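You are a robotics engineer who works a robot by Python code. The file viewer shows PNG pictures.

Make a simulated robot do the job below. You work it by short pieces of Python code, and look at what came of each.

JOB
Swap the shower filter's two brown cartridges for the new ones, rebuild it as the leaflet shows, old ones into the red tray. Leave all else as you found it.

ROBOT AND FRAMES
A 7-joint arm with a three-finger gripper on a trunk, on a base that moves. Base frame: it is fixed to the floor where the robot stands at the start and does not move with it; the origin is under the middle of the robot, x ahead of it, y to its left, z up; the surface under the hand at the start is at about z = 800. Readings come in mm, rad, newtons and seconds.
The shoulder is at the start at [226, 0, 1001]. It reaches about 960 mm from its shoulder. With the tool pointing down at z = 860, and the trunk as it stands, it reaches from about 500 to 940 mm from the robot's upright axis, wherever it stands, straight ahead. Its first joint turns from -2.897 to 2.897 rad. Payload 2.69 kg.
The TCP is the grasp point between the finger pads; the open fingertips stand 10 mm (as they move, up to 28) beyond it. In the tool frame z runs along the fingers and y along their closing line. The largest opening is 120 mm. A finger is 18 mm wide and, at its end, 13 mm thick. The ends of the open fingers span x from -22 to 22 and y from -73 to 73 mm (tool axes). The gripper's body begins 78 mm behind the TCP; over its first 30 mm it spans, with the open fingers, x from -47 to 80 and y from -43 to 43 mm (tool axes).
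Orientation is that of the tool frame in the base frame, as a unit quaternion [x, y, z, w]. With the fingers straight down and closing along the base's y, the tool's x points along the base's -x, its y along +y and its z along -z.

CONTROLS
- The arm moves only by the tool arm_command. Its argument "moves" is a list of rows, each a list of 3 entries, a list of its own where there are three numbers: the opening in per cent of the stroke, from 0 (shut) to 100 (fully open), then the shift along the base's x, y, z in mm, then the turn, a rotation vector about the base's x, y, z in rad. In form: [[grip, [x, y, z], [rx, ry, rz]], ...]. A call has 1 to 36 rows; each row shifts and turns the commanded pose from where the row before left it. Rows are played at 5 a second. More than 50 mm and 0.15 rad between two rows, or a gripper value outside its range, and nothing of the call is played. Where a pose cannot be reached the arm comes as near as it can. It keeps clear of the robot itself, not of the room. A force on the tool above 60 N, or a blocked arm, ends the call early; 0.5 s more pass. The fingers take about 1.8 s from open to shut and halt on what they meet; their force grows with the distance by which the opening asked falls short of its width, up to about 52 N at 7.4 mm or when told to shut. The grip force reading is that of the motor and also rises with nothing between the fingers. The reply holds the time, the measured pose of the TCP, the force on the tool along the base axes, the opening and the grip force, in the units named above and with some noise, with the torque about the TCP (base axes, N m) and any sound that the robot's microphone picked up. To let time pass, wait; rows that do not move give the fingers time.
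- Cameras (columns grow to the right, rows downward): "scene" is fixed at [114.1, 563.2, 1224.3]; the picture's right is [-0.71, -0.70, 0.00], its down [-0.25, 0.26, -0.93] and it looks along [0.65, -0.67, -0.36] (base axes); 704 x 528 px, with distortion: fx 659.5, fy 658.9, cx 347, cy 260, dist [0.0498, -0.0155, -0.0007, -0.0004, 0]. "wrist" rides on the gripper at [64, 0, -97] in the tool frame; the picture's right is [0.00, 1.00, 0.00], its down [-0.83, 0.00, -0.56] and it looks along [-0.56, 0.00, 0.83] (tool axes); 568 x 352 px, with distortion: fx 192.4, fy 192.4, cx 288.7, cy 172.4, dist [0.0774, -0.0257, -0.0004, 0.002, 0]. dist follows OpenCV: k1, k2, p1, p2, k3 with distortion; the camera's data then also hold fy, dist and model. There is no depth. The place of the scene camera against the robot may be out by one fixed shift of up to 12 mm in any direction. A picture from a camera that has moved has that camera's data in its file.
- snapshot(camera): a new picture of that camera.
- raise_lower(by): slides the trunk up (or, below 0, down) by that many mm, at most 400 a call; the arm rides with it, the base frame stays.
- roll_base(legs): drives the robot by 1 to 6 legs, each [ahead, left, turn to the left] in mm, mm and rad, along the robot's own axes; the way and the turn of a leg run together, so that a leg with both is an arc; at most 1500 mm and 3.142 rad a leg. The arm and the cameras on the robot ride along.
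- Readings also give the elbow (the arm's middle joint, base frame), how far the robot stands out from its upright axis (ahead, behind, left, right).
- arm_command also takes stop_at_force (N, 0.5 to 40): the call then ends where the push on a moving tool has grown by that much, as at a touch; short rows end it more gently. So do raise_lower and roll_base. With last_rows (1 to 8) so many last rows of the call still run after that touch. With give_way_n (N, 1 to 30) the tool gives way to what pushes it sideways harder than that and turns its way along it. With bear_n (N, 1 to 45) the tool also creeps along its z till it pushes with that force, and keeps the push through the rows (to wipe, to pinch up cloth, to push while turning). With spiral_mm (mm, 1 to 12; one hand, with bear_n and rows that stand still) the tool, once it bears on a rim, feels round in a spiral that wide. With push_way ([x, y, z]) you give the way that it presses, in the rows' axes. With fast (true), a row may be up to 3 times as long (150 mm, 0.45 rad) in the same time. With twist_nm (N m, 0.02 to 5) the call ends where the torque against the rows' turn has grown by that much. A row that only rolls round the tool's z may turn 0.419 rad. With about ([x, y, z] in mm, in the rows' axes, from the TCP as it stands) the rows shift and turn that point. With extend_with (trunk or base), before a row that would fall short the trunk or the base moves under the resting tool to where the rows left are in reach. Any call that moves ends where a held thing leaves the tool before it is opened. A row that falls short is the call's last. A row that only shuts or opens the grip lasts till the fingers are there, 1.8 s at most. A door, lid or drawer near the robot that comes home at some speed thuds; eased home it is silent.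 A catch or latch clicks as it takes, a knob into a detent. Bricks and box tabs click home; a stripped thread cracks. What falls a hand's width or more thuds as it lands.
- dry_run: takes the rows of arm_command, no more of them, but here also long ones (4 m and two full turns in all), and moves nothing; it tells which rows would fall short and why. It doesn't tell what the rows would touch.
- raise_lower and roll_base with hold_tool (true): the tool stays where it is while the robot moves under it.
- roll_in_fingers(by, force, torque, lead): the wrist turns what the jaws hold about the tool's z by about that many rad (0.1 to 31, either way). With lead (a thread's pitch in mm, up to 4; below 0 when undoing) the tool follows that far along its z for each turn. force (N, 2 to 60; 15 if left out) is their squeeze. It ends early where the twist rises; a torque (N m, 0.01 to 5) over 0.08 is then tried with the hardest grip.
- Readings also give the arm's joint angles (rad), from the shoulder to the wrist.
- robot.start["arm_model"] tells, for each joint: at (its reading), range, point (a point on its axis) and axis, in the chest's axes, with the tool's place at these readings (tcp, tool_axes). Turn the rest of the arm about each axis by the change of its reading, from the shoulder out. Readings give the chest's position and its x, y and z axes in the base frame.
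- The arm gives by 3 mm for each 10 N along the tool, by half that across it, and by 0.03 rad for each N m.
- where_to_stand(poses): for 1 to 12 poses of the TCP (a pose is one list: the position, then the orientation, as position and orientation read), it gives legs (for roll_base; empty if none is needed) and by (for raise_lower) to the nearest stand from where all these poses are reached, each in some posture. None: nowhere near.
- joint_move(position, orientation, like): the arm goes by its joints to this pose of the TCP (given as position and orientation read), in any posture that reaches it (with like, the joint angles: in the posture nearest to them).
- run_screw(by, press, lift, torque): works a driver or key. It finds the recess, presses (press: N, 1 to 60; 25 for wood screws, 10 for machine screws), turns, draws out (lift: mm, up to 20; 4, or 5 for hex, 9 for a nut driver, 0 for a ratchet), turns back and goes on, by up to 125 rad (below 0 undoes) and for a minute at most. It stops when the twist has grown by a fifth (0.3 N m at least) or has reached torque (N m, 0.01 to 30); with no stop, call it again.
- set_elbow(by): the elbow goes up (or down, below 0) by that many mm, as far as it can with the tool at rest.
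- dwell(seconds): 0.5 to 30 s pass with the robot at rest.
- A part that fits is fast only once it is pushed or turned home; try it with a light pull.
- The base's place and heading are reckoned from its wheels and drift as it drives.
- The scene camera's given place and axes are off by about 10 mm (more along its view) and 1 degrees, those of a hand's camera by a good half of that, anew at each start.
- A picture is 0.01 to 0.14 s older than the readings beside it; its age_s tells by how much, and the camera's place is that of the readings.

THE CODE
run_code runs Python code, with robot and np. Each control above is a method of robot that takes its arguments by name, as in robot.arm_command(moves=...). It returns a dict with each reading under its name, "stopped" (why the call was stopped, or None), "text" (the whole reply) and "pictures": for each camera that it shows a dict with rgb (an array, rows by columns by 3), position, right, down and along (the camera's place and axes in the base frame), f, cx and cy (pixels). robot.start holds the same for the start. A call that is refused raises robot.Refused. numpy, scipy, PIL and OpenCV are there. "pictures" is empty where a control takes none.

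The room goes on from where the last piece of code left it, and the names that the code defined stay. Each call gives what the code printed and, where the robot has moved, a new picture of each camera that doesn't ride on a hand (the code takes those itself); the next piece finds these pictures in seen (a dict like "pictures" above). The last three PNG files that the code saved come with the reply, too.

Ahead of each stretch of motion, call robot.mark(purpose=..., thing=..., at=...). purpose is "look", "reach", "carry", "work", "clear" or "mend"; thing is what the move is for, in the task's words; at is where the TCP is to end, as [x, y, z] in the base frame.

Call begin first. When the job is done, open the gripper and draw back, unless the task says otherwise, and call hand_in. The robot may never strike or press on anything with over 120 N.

Request:
begin()

```text
The code runs in /workdir/runs/start0.
time: 0.0
position: [466.0, -356.6, 1044.2]
orientation: [0.0, 1.0, 0.0, 0.0]
ft_force: [0.1, 0.6, 0.1]
ft_torque: [0.0, 0.0, -0.01]
finger_gap: 120.1
finger_force: 0.0
joint angles: [-0.065, 2.093, 1.227, 1.763, 0.981, 1.765, 1.293]
elbow: [535.9, -15.2, 1192.3]
trunk travel left (down, up): [-578.0, 35.0]
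robot x, y, heading: [1.7, -1.8, 0.001]
stands out: [607.0, 306.0, 306.0, 439.0]
chest position: [126.9, -1.2, 1000.6]
chest axes: [[1.0, 0.0, 0.0], [0.0, 1.0, 0.0], [0.0, 0.0, 1.0]]
at 0 s; pictures: scene
```

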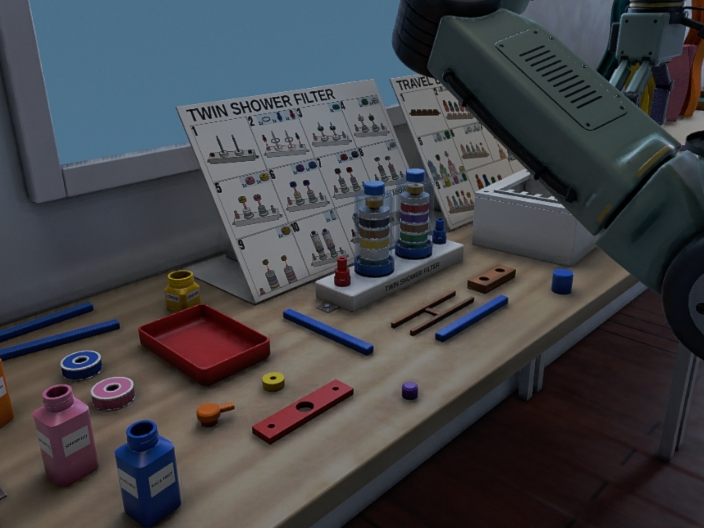

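```python
from PIL import Image
import cv2, json
print(robot.start.keys())
print(robot.start['text'])
print(robot.start['arm_model'])
s=robot.snapshot(camera='scene'); w=robot.snapshot(camera='wrist')
S=s['pictures']['scene']; W=w['pictures']['wrist']
for k,v in S.items():
    if k!='rgb': print(k,v)
for k,v in W.items():
    if k!='rgb': print(k,v)
def save(img,name,scale=1,box=None,gamma=1.0):
    a=img['rgb'] if isinstance(img,dict) else img
    a=np.asarray(a).astype(np.float32)
    if box: a=a[box[1]:box[3],box[0]:box[2]]
    a=255*(a/255)**gamma
    a=cv2.resize(a,None,fx=scale,fy=scale,interpolation=cv2.INTER_CUBIC)
    Image.fromarray(np.clip(a,0,255).astype(np.uint8)).save(name)
save(S,'s_leaf.png',5,(165,65,445,315),0.7)
save(S,'s_filter.png',5,(300,150,600,350),0.7)
save(W,'w0.png',2,None,0.8)
```

```text
dict_keys(['stopped', 'text', 'time', 'position', 'orientation', 'ft_force', 'ft_torque', 'finger_gap', 'finger_force', 'joint angles', 'elbow', 'trunk travel left (down, up)', 'robot x, y, heading', 'stands out', 'chest position', 'chest axes', 'pictures', 'arm_model'])
time: 0.0
position: [466.0, -356.6, 1044.2]
orientation: [0.0, 1.0, 0.0, 0.0]
ft_force: [0.1, 0.6, 0.1]
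ft_torque: [0.0, 0.0, -0.01]
finger_gap: 120.1
finger_force: 0.0
joint angles: [-0.065, 2.093, 1.227, 1.763, 0.981, 1.765, 1.293]
elbow: [535.9, -15.2, 1192.3]
trunk travel left (down, up): [-578.0, 35.0]
robot x, y, heading: [1.7, -1.8, 0.001]
stands out: [607.0, 306.0, 306.0, 439.0]
chest position: [126.9, -1.2, 1000.6]
chest axes: [[1.0, 0.0, 0.0], [0.0, 1.0, 0.0], [0.0, 0.0, 1.0]]
{'at': [-0.06475, 2.09282, 1.22644, 1.76226, 0.9814, 1.764, 1.29277], 'range': [[-2.86234, 2.86234], [-1.15192, 2.16421], [-2.56563, 2.56563], [0.03491, 2.56563], [-2.86234, 2.86234], [-2.00713, 2.00713], [-3.00197, 3.00197]], 'point': [[100.0, 0.0, 100.0], [100.0, 0.0, 0.0], [193.4, 6.1, 53.9], [407.6, -13.3, 189.8], [405.8, -126.5, 231.2], [339.8, -357.5, 278.3], [339.7, -357.5, 208.3]], 'axis': [[0.0, 0.0, -1.0], [0.0647, -0.9979, 0.0], [0.865, 0.056, 0.4986], [0.4902, -0.3065, -0.8159], [-0.2697, -0.9435, 0.1924], [0.9615, -0.2749, -0.0003], [-0.0004, -0.0002, -1.0]], 'slides': [False, False, False, False, False, False, False], 'tcp': [339.7, -357.5, 42.9], 'tool_axes': [[-1.0, 0.0005, 0.0004], [0.0005, 1.0, -0.0002], [-0.0004, -0.0002, -1.0]]}
position [ 114.1  563.2 1224.3]
right [-0.715  -0.6991  0.    ]
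down [-0.2523  0.2581 -0.9326]
along [ 0.652  -0.6668 -0.3609]
f 659.5
cx 347.0
cy 260.0
fy 658.9
dist [ 0.0498 -0.0155 -0.0007 -0.0004  0.    ]
model radial
age_s 0.111
position [ 401.5 -358.1 1141.1]
right [-4.6e-03  1.0e+00 -5.0e-04]
down [0.8312 0.004  0.5558]
along [ 0.5558  0.0021 -0.8312]
f 192.4
cx 288.7
cy 172.4
fy 192.4
dist [ 0.0774 -0.0257 -0.0004  0.002   0.    ]
model radial
age_s 0.12
at 0 s; pictures: s_leaf.png, s_filter.png, w0.png
```

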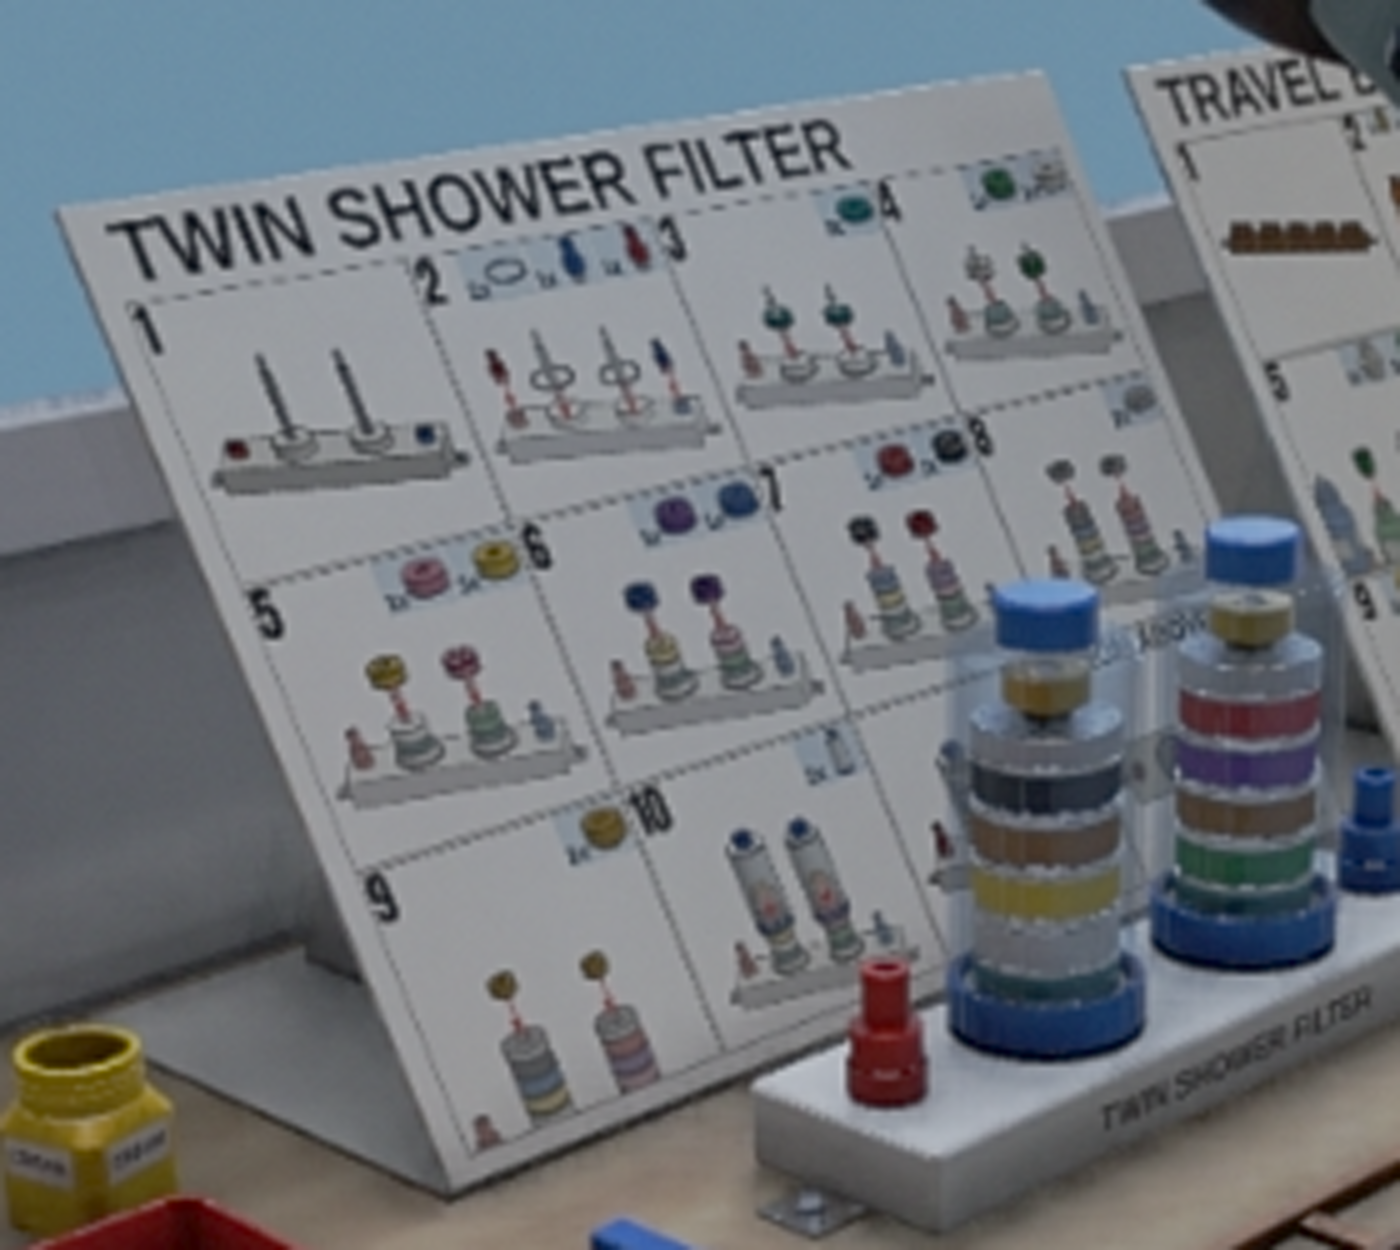

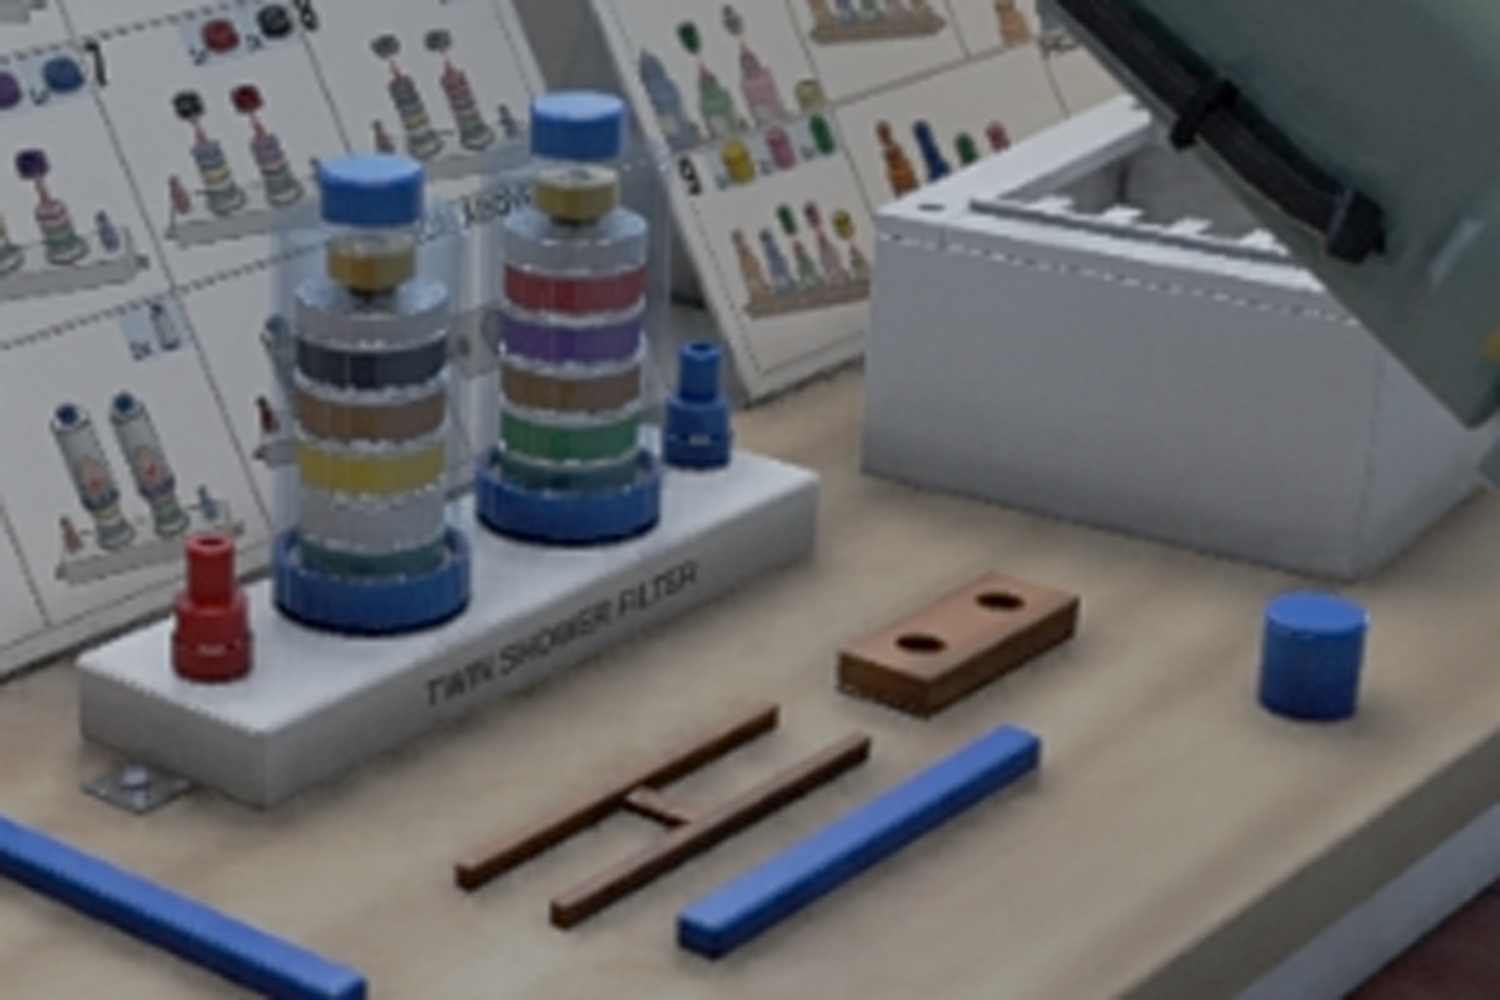

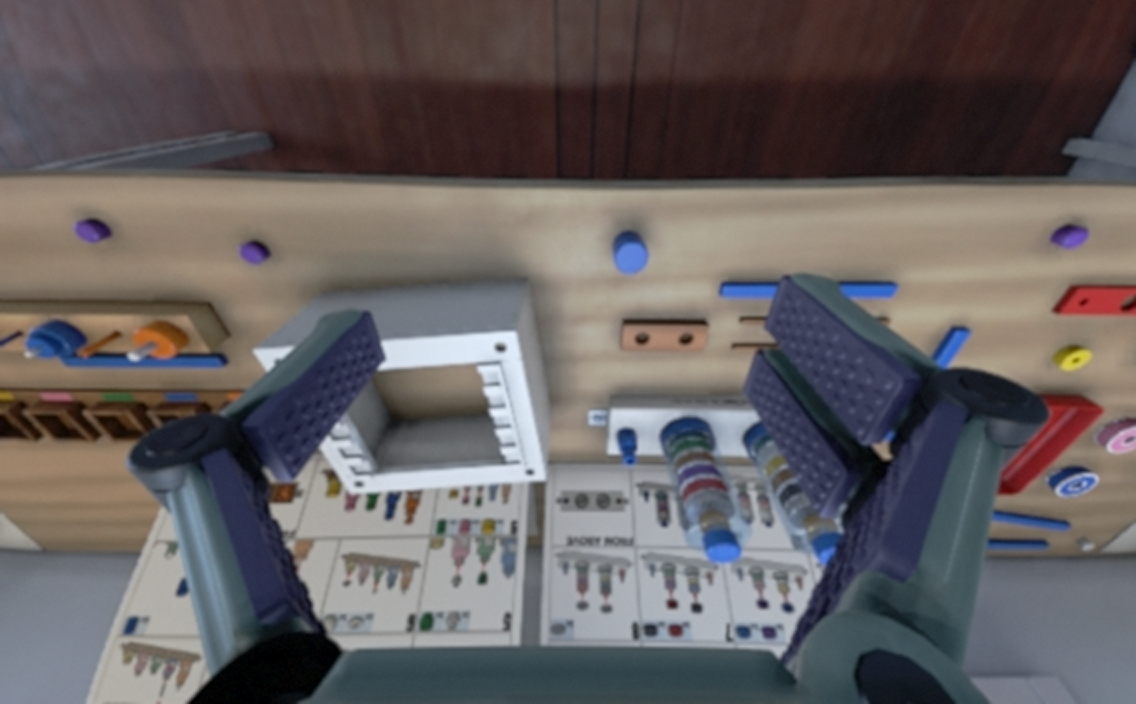

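```python
def avg(cam,n=8):
    ps=[robot.snapshot(camera=cam)['pictures'][cam] for i in range(n)]
    p=dict(ps[-1]); p['rgb']=np.mean([q['rgb'].astype(np.float32) for q in ps],0)
    for k in ['position','right','down','along']:
        p[k]=np.mean([np.array(q[k]) for q in ps],0)
    return p
S0=avg('scene',16); W0=avg('wrist',8)
def ray(P,uv):
    K=np.array([[P['f'],0,P['cx']],[0,P.get('fy',P['f']),P['cy']],[0,0,1.]])
    n=cv2.undistortPointsIter(np.array([[uv]],float),K,np.array(P['dist'],float),None,None,(3,100,1e-9))[0,0]
    d=n[0]*np.array(P['right'])+n[1]*np.array(P['down'])+np.array(P['along'])
    return np.array(P['position'],float),d/np.linalg.norm(d)
def onz(P,uv,z):
    o,d=ray(P,uv); return o+d*(z-o[2])/d[2]
def proj(P,X):
    X=np.atleast_2d(np.array(X,float))-np.array(P['position'])
    R=np.array([P['right'],P['down'],P['along']],float)
    c=X@R.T
    K=np.array([[P['f'],0,P['cx']],[0,P.get('fy',P['f']),P['cy']],[0,0,1.]])
    return cv2.projectPoints(c,np.zeros(3),np.zeros(3),K,np.array(P['dist'],float))[0][:,0]
def tri(*obs):
    A=np.zeros((3,3));b=np.zeros(3);rs=[]
    for P,uv in obs:
        o,d=ray(P,uv);M=np.eye(3)-np.outer(d,d);A+=M;b+=M@o;rs.append((o,M))
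    X=np.linalg.solve(A,b)
    return X,[round(float(np.linalg.norm(M@(X-o))),1) for o,M in rs]
np.set_printoptions(precision=1,suppress=True)
save(S0,'a.png',10,(325,160,455,295),0.7)
save(S0,'b.png',2,None,0.7)
save(W0,'c.png',5,(270,100,568,340),0.8)
```

```text
at 0 s; pictures: a.png, b.png, c.png
```

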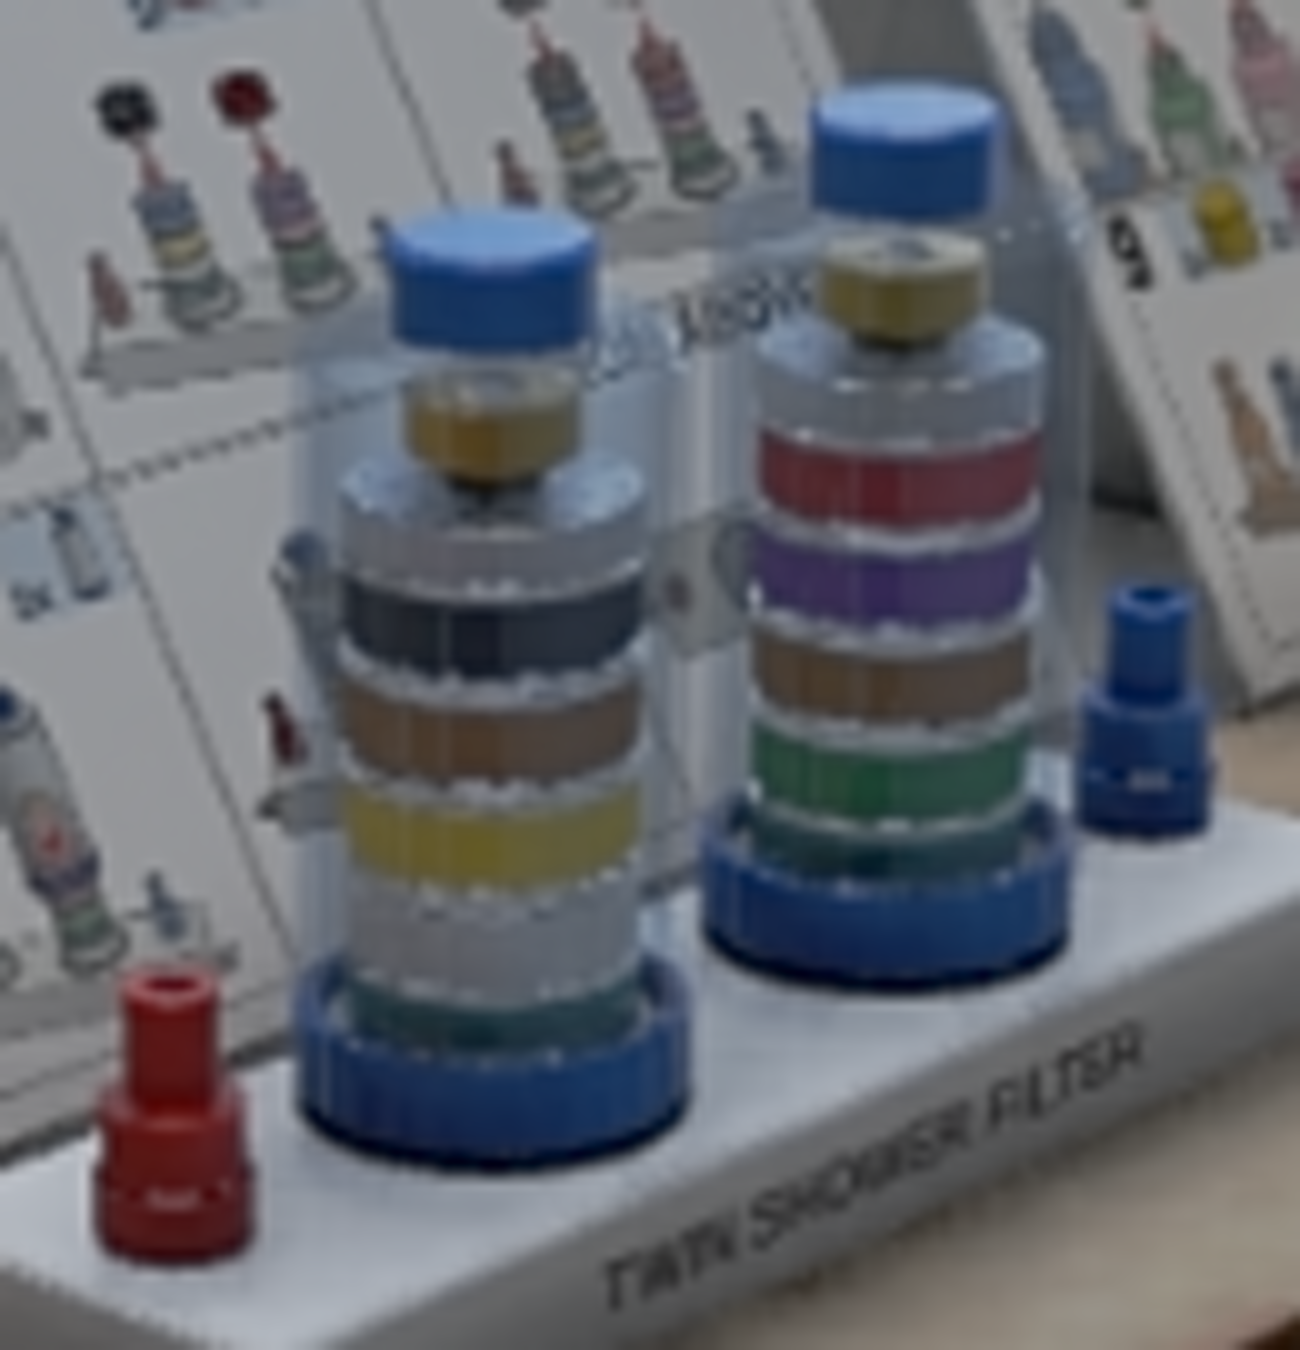

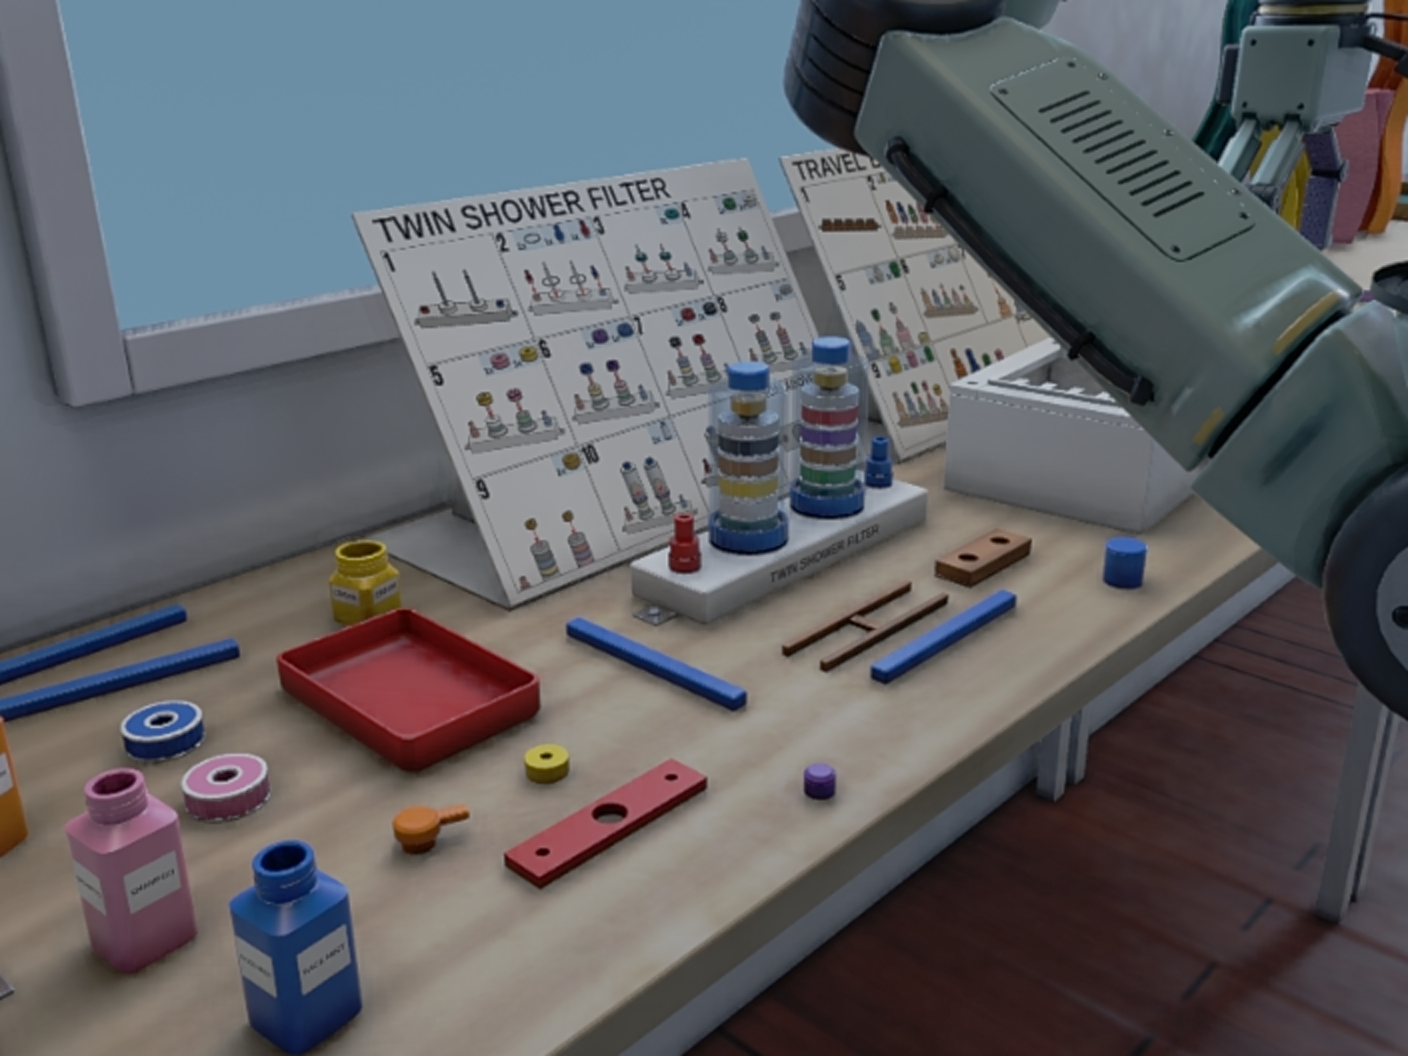

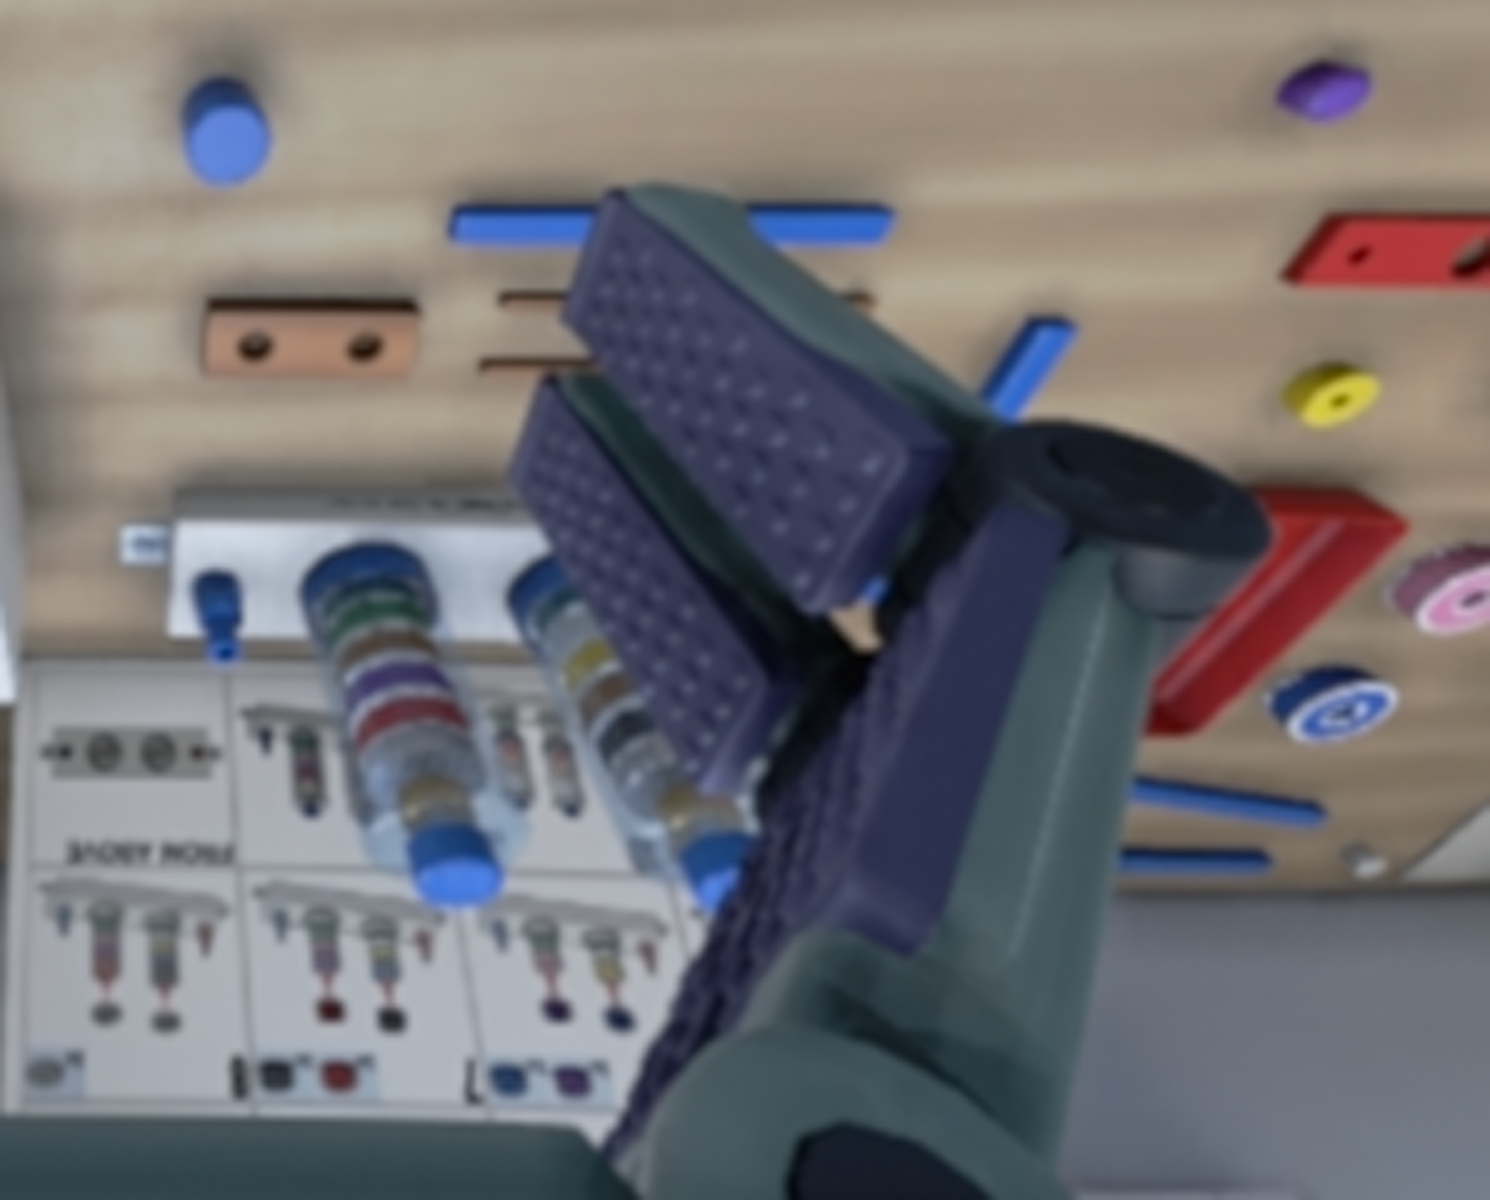

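```python
def px(x,y,scale,box=(0,0)): return ((x+.5)/scale-.5+box[0],(y+.5)/scale-.5+box[1])
sa=lambda x,y:px(x,y,10,(325,160)); sb=lambda x,y:px(x,y,2); wc=lambda x,y:px(x,y,5,(270,100))
pts={'knobR':(sa(905,110),wc(458,880)),'blueconn':(sa(1152,598),wc(224,652)),'bluecap':(sb(1125,546),wc(228,143)),
'purplecap':(sb(820,772),wc(1328,97)),'yellow':(sb(547,756),wc(1340,400)),'bluenew':(sb(163,718),wc(1345,713)),'pinknew':(sb(226,774),wc(1473,598)),
'hole1':(sb(999,541),wc(254,347)),'hole2':(sb(968,557),wc(365,347)),'redhole':(sb(671,777),wc(1358,256)),'basecornerFR':(sb(928,490),wc(172,520))}
for k,(a,b) in pts.items(): print(k,*tri((S0,a),(W0,b)))
# top view
def topview(P,z,xr=(400,950),yr=(-500,500),s=1.5):
    xs=np.arange(xr[1],xr[0],-1/s); ys=np.arange(yr[1],yr[0],-1/s)
    X,Y=np.meshgrid(xs,ys,indexing='ij')
    uv=proj(P,np.stack([X.ravel(),Y.ravel(),np.full(X.size,z)],1)).reshape(*X.shape,2).astype(np.float32)
    im=cv2.remap(np.asarray(P['rgb'],np.float32),uv[...,0],uv[...,1],cv2.INTER_CUBIC)
    im=np.clip(255*(np.clip(im,0,255)/255)**0.7,0,255).astype(np.uint8).copy()
    for x in range(int(np.ceil(xr[0]/50))*50,xr[1],50):
        r=int((xr[1]-x)*s); cv2.line(im,(0,r),(im.shape[1],r),(255,255,255),1); cv2.putText(im,str(x),(2,r-2),0,0.45,(255,255,0),1)
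    for y in range(int(np.ceil(yr[0]/50))*50,yr[1],50):
        c=int((yr[1]-y)*s); cv2.line(im,(c,0),(c,im.shape[0]),(255,255,255),1); cv2.putText(im,str(y),(c+2,12),0,0.45,(255,255,0),1)
    return im
Image.fromarray(topview(S0,800)).save('a.png')
Image.fromarray(topview(W0,800)).save('b.png')
```

```text
knobR [ 737.7 -233.3  971.7] [13.1, 13.1]
blueconn [ 733.6 -301.5  880.1] [11.5, 11.5]
bluecap [ 518.4 -314.4  848.8] [5.2, 5.2]
purplecap [516.1  45.8 815.7] [3.4, 3.4]
yellow [642.9 141.7 811.8] [5.2, 5.2]
bluenew [839.9 279.5 813.1] [7.3, 7.3]
pinknew [756.2 282.5 812.6] [6.2, 6.2]
hole1 [ 610.1 -294.1  830.1] [7.6, 7.6]
hole2 [ 610.4 -251.2  829.2] [7.5, 7.5]
redhole [577.9 104.3 810.5] [4.2, 4.2]
basecornerFR [ 695.8 -322.   840.5] [10.9, 10.9]
at 0 s; pictures: a.png, b.png
```

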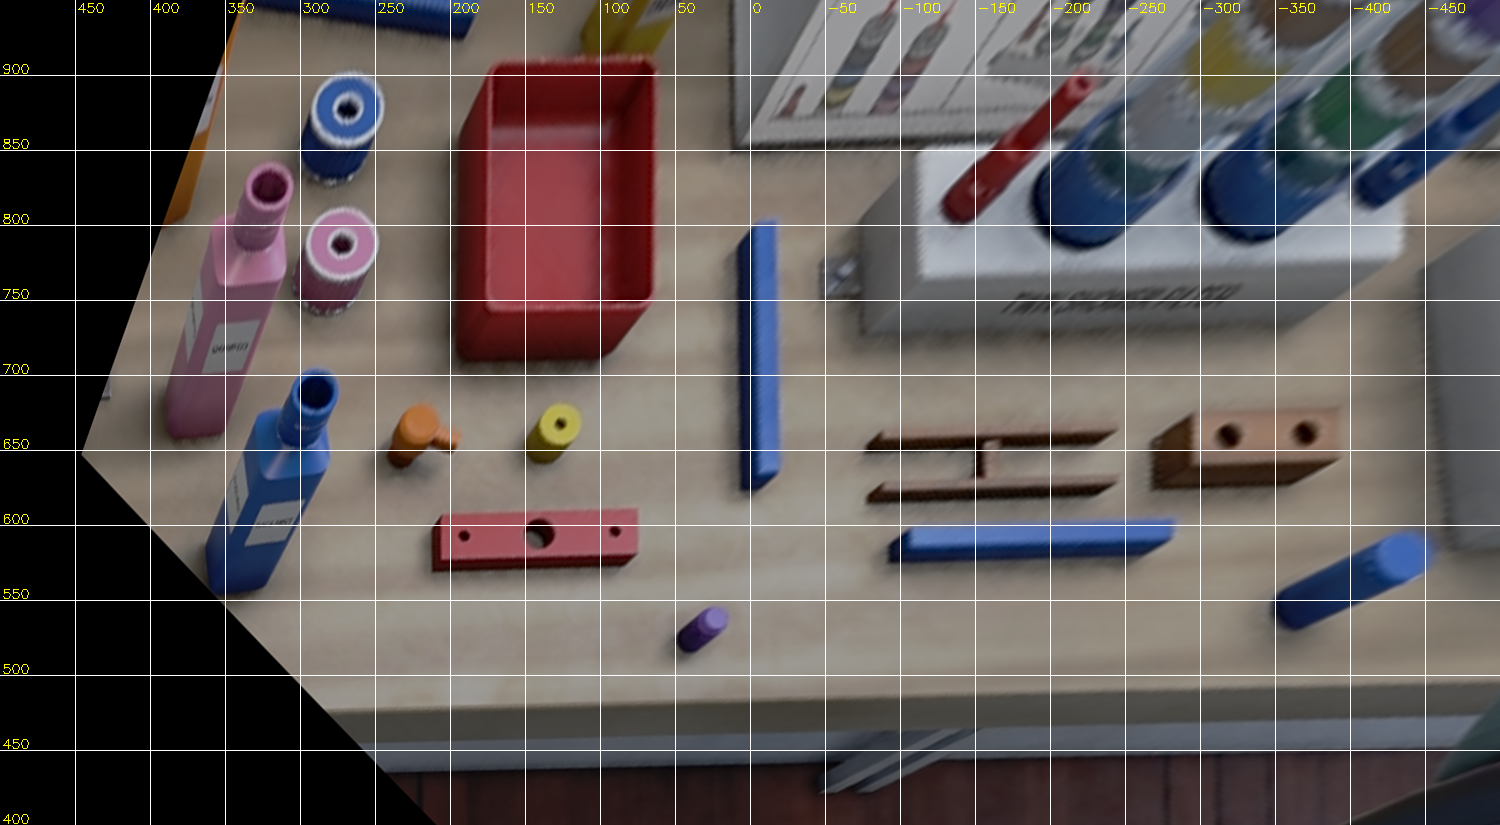

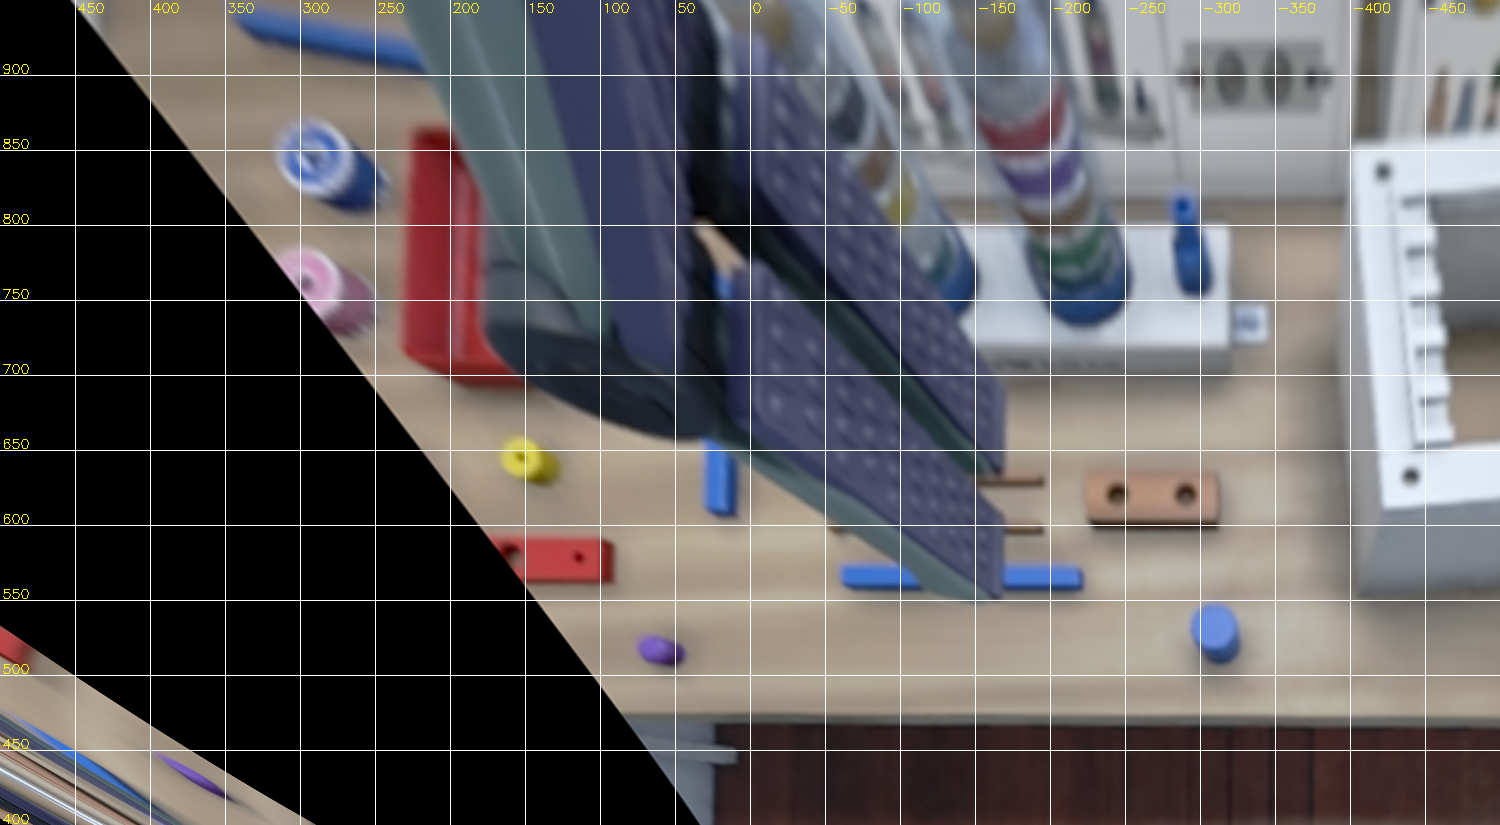

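```python
from scipy.spatial.transform import Rotation as Rot
def tool2base(r,p): return np.array(r['position'])+Rot.from_quat(r['orientation']).apply(p)
r0=robot.snapshot(camera='wrist')
Wn=dict(W0); Wn.update(position=[64,0,-97],right=[0,1,0],down=[-0.8312,0,-0.5558],along=[-0.5558,0,0.8312])
def overlay(P,name,pts,scale=4,box=None,gamma=0.8,Pp=None,lines=()):
    a=np.asarray(P['rgb'],np.float32); box=box or (0,0,a.shape[1],a.shape[0])
    a=a[box[1]:box[3],box[0]:box[2]]; a=255*(np.clip(a,0,255)/255)**gamma
    a=np.clip(cv2.resize(a,None,fx=scale,fy=scale,interpolation=cv2.INTER_CUBIC),0,255).astype(np.uint8).copy()
    f=lambda X:(proj(Pp or P,X)-np.array(box[:2])+.5)*scale-.5
    if len(pts):
        for u in f(pts): cv2.circle(a,(int(round(u[0])),int(round(u[1]))),3,(255,255,0),-1)
    for L in lines:
        cv2.polylines(a,[np.round(f(L)*16).astype(np.int32)],False,(0,255,0),1,cv2.LINE_AA,4)
    if name: Image.fromarray(a).save(name)
    return a
fp=[[x,-60,z] for x in(-9,9) for z in (10,-25)]+[[x,60,z] for x in(-22,-4,4,22) for z in (10,-25)]
overlay(W0,'a.png',fp,4,(100,120,480,280),Pp=Wn)
# leaflet rectified
src=np.float32([sb(353,212),sb(747,158),sb(900,455),sb(511,606)])
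src=np.float32([sb(353,212),sb(747,158),sb(878,458),sb(511,606)])
H=cv2.getPerspectiveTransform(src,np.float32([[0,0],[1500,0],[1500,1150],[0,1150]]))
im=cv2.warpPerspective(S0['rgb'],H,(1500,1150),flags=cv2.INTER_LANCZOS4)
save(np.clip(im*1.6,0,255),'b.png')
```

```text
at 0 s; pictures: a.png, b.png
```

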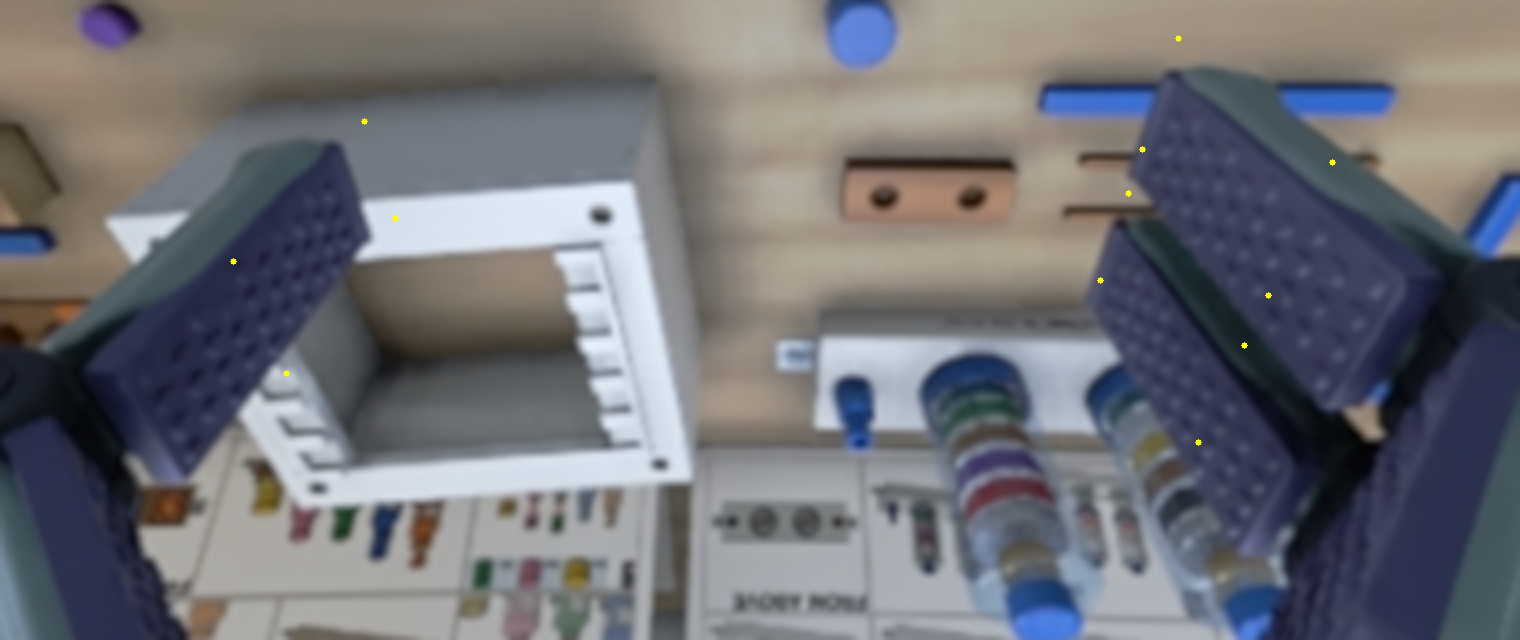

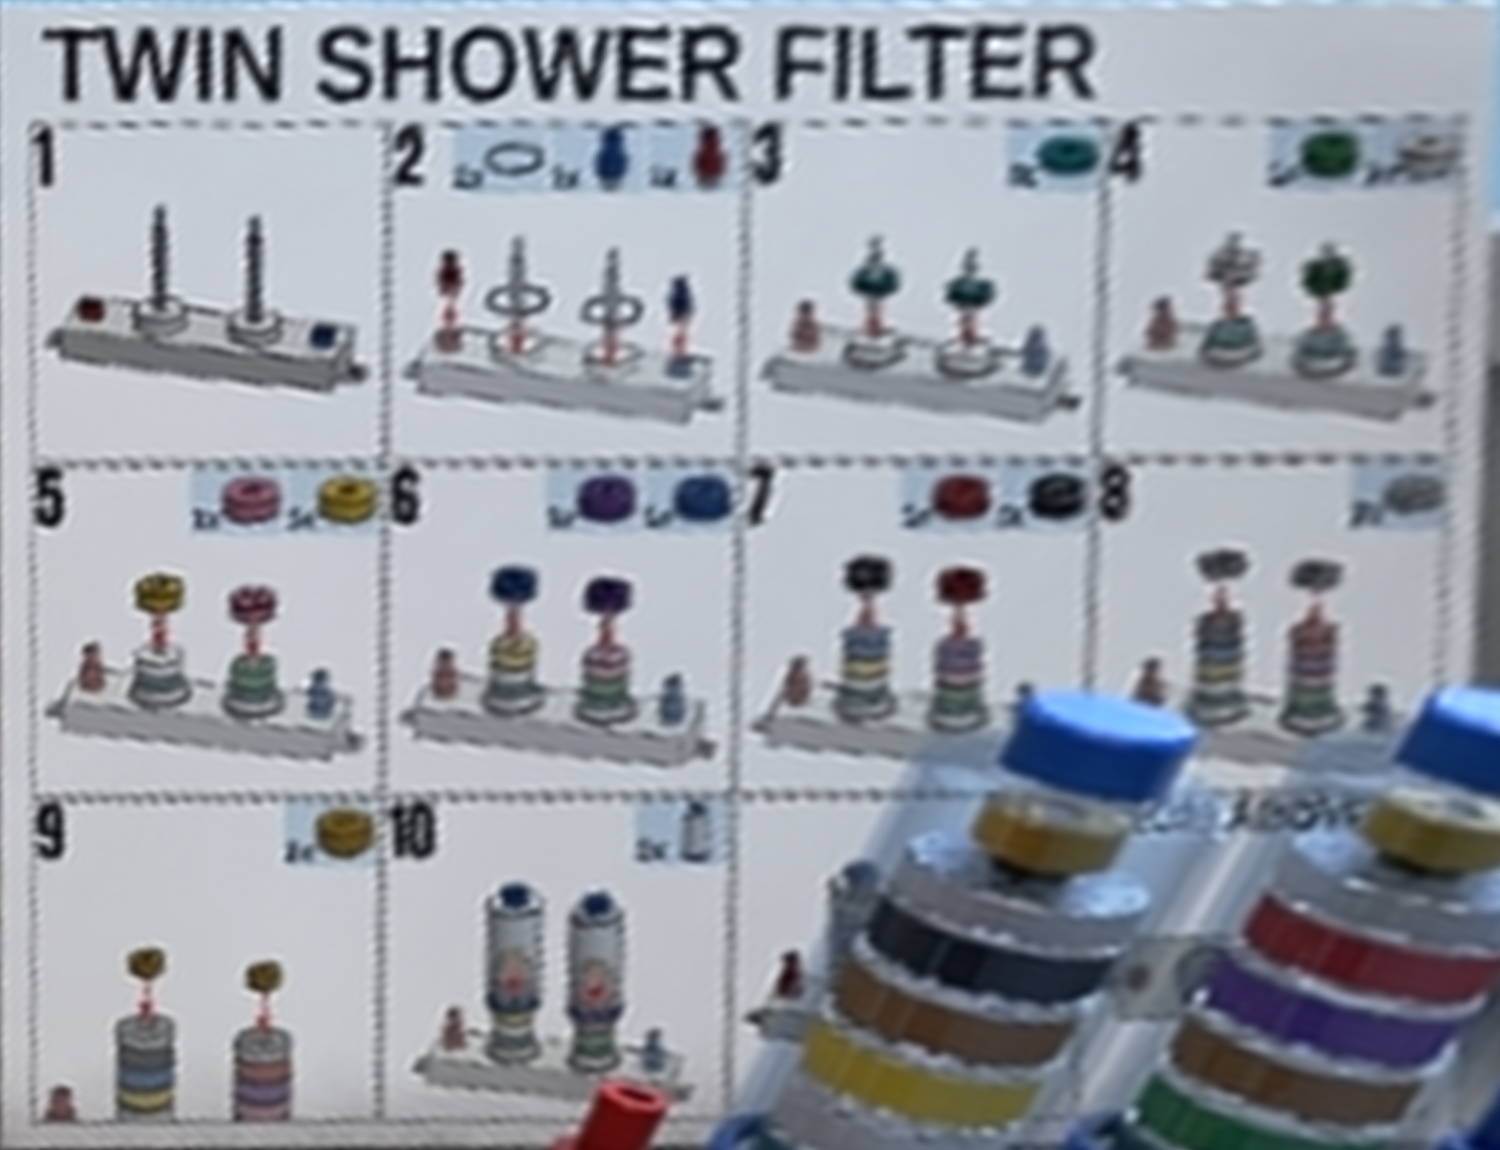

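```python
LOG=[]
cur={'p':np.array(robot.start['position'],float),'g':100.0,'R':Rot.from_quat([0,1,0,0])}
def show(r,tag=''):
    print(tag,'t',r['time'],'pos',r['position'],'q',r['orientation'],'F',r['ft_force'],'T',r['ft_torque'],'gap',r['finger_gap'],'ff',r['finger_force'],'stop',r['stopped'])
    extra=[l for l in r['text'].split('\n') if not any(l.startswith(k) for k in ['time','position','orientation','ft_','finger_','joint ang','elbow','trunk','robot x','stands','chest'])]
    if any(extra): print('   ',extra)
    LOG.append(r); return r
def smooth(wps,rad=25):
    # polyline with rounded corners
    wps=[np.array(w,float) for w in wps]; out=[wps[0]]
    for i in range(1,len(wps)-1):
        a,b,c=wps[i-1:i+2]; la=np.linalg.norm(b-a); lc=np.linalg.norm(c-b)
        ri=rad[i-1] if hasattr(rad,'__len__') else rad
        r=min(ri,la*(0.5 if i>1 else 0.95),lc*(0.5 if i<len(wps)-2 else 0.95))
        if r<1e-6: out.append(b); continue
        p=b+(a-b)/la*r; q=b+(c-b)/lc*r
        for t in np.linspace(0,1,12): out.append((1-t)**2*p+2*t*(1-t)*b+t*t*q)
    out.append(wps[-1]); return np.array(out)
def rows_for(wps,g=None,vmax=40,acc=14,rad=25,rot=None,gspan=(0,1),v0=None,v1=None):
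    P=smooth([cur['p']]+list(wps),rad); s=np.r_[0,np.cumsum(np.linalg.norm(np.diff(P,axis=0),axis=1))]; L=s[-1]
    rv=np.zeros(3) if rot is None else np.array(rot,float)
    n=1
    while True:
        k=np.arange(n); v=np.minimum(vmax,np.minimum((v0 or acc*0.7)+acc*k,(v1 or acc*0.6)+acc*k[::-1]))
        if v.sum()>=L and np.linalg.norm(rv)*v.max()/v.sum()<0.148: break
        n+=1
    f=np.cumsum(v)/v.sum()
    Q=np.stack([np.interp(f*L,s,P[:,i]) for i in range(3)],1) if L>1e-9 else np.tile(P[0],(n,1))
    D=np.diff(np.vstack([P[0],Q]),axis=0); df=np.diff(np.r_[0,f])
    g1=cur['g'] if g is None else g
    G=cur['g']+(g1-cur['g'])*np.clip((f-gspan[0])/(gspan[1]-gspan[0]),0,1)
    return [[float(G[i]),[float(x) for x in D[i]],[float(x) for x in rv*df[i]]] for i in range(n)]
def play(rows,tag='',**kw):
    r=robot.arm_command(moves=rows,**kw)
    cur['g']=rows[-1][0]
    if r['stopped'] or kw.get('bear_n') or kw.get('give_way_n'):
        cur['p']=np.array(r['position'],float); cur['R']=Rot.from_quat(r['orientation'])
    else:
        cur['p']=cur['p']+np.sum([x[1] for x in rows],0)
        for x in rows: cur['R']=Rot.from_rotvec(x[2])*cur['R']
    return show(r,tag)
def go(*wps,tag='',kw={},**k): return play(rows_for(wps,**k),tag,**kw)
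VIEWS={}
def view(name,n=4):
    rs=[robot.snapshot(camera='wrist') for i in range(n)]
    p=dict(rs[-1]['pictures']['wrist']); p['rgb']=np.mean([q['pictures']['wrist']['rgb'].astype(np.float32) for q in rs],0)
    p['tcp']=np.mean([q['position'] for q in rs],0); p['R']=Rot.from_quat([q['orientation'] for q in rs]).mean()
    p['gap']=np.mean([q['finger_gap'] for q in rs])
    for k in ['position','right','down','along']: p[k]=np.mean([np.array(q['pictures']['wrist'][k]) for q in rs],0)
    VIEWS[name]=p; return p
V0=view('v0',8); print(V0['tcp'],V0['R'].as_quat()*1000,V0['position'])
for tgt in [(515,-240,835),(515,-15,835),(515,190,835),(835,278,835),(735,-130,1130),(655,-355,950)]:
    d=robot.dry_run(moves=[[50,[float(x) for x in np.array(tgt)-cur['p']],[0,0,0]]]); print(tgt,d['text'])
robot.mark(purpose='reach',thing='right housing of the shower filter',at=[735,-222,980])
go((630,-275,1044),g=75)
V1=view('v1'); save(V1,'a.png',2.6,None,0.8)
```

```text
Traceback (most recent call last):
  File "code5", line 52, in <module>
    V0=view('v0',8); print(V0['tcp'],V0['R'].as_quat()*1000,V0['position'])
  File "code5", line 48, in view
    p['tcp']=np.mean([q['position'] for q in rs],0); p['R']=Rot.from_quat([q['orientation'] for q in rs]).mean()
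                      ~^^^^^^^^^^^^
KeyError: 'position'
at 0 s; pictures: none, as the robot has not moved
```

```python
print(r0.keys(), r0['text'])
def campose(p):
    return np.array(p['position'],float),np.array([p['right'],p['down'],p['along']],float).T
Rt0=Rot.from_quat(robot.start['orientation']).as_matrix()
c,Rc=campose(avg('wrist',12))
print(Rt0.T@(c-np.array(robot.start['position'])),(Rt0.T@Rc)*1000)
a_=np.arcsin(0.5558)
RC0=np.array([[0,1,0],[-np.cos(a_),0,-np.sin(a_)],[-np.sin(a_),0,np.cos(a_)]]).T; TC0=np.array([64.,0,-97])
def view(name,n=6):
    p=avg('wrist',n); c,Rc=campose(p); U,_,Vt=np.linalg.svd(Rc); Rc=U@Vt
    p['R']=Rc@RC0.T; p['tcp']=c-p['R']@TC0; p['g']=cur['g']; p['gap']=LOG[-1]['finger_gap'] if LOG else 120.1
    VIEWS[name]=p; return p
V0=view('v0',8); print(V0['tcp'],Rot.from_matrix(V0['R']).as_quat()*1000)
for tgt in [(515,-240,835),(515,-15,835),(515,190,835),(835,278,835),(735,-130,1130),(655,-355,950)]:
    d=robot.dry_run(moves=[[50,[float(x) for x in np.array(tgt)-cur['p']],[0,0,0]]]); print(tgt,d['text'])
```

```text
dict_keys(['stopped', 'text', 'taken', 'pictures']) taken
[ 64.5  -1.5 -96.9] [[   4.6 -831.2 -555.8]
 [1000.     4.     2.1]
 [   0.5 -555.8  831.2]]
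[ 465.5 -357.9 1044.1] [  -2.3 1000.    -0.2    0. ]
(515, -240, 835) every row is in reach
(515, -15, 835) every row is in reach
(515, 190, 835) every row is in reach
(835, 278, 835) would fall short: row 1 (row 1: joint 7 at its end (1 is at the shoulder); short by 22.0 mm and 0.0 rad; another posture of the arm reaches the last pose; with extend_with the robot looks for a place from which the rows are in reach)
(735, -130, 1130) every row is in reach
(655, -355, 950) every row is in reach
at 0 s; pictures: scene
```

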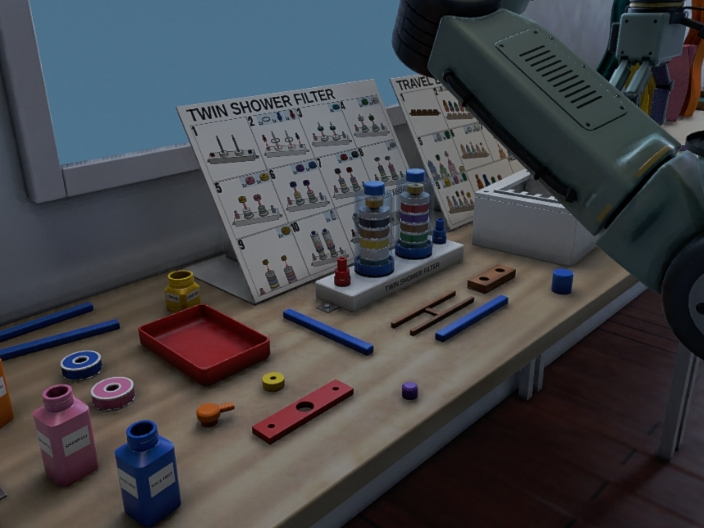

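```python
robot.mark(purpose='reach',thing='right housing of the shower filter',at=[735,-222,980])
go((630,-275,1044),g=75)
V1=view('v1'); print(V1['tcp'],Rot.from_matrix(V1['R']).as_quat()*1000,LOG[-1]['joint angles']); save(V1,'a.png',2.6,None,0.8)
```

```text
t 2.6 pos [630.6, -274.9, 1043.0] q [0.001, 1.0, -0.001, 0.0] F [-1.4, 0.3, 0.2] T [-0.03, 0.03, -0.02] gap 89.6 ff 0.1 stop None
    ["joints allow a turn about the tool's z of: [1.222, -4.712]"]
[ 631.6 -275.2 1043.2] [  -1.6 1000.    -0.4    0.4] [-0.262, 1.96, 1.216, 1.553, 1.164, 1.902, 1.712]
at 3 s; pictures: scene, a.png
```

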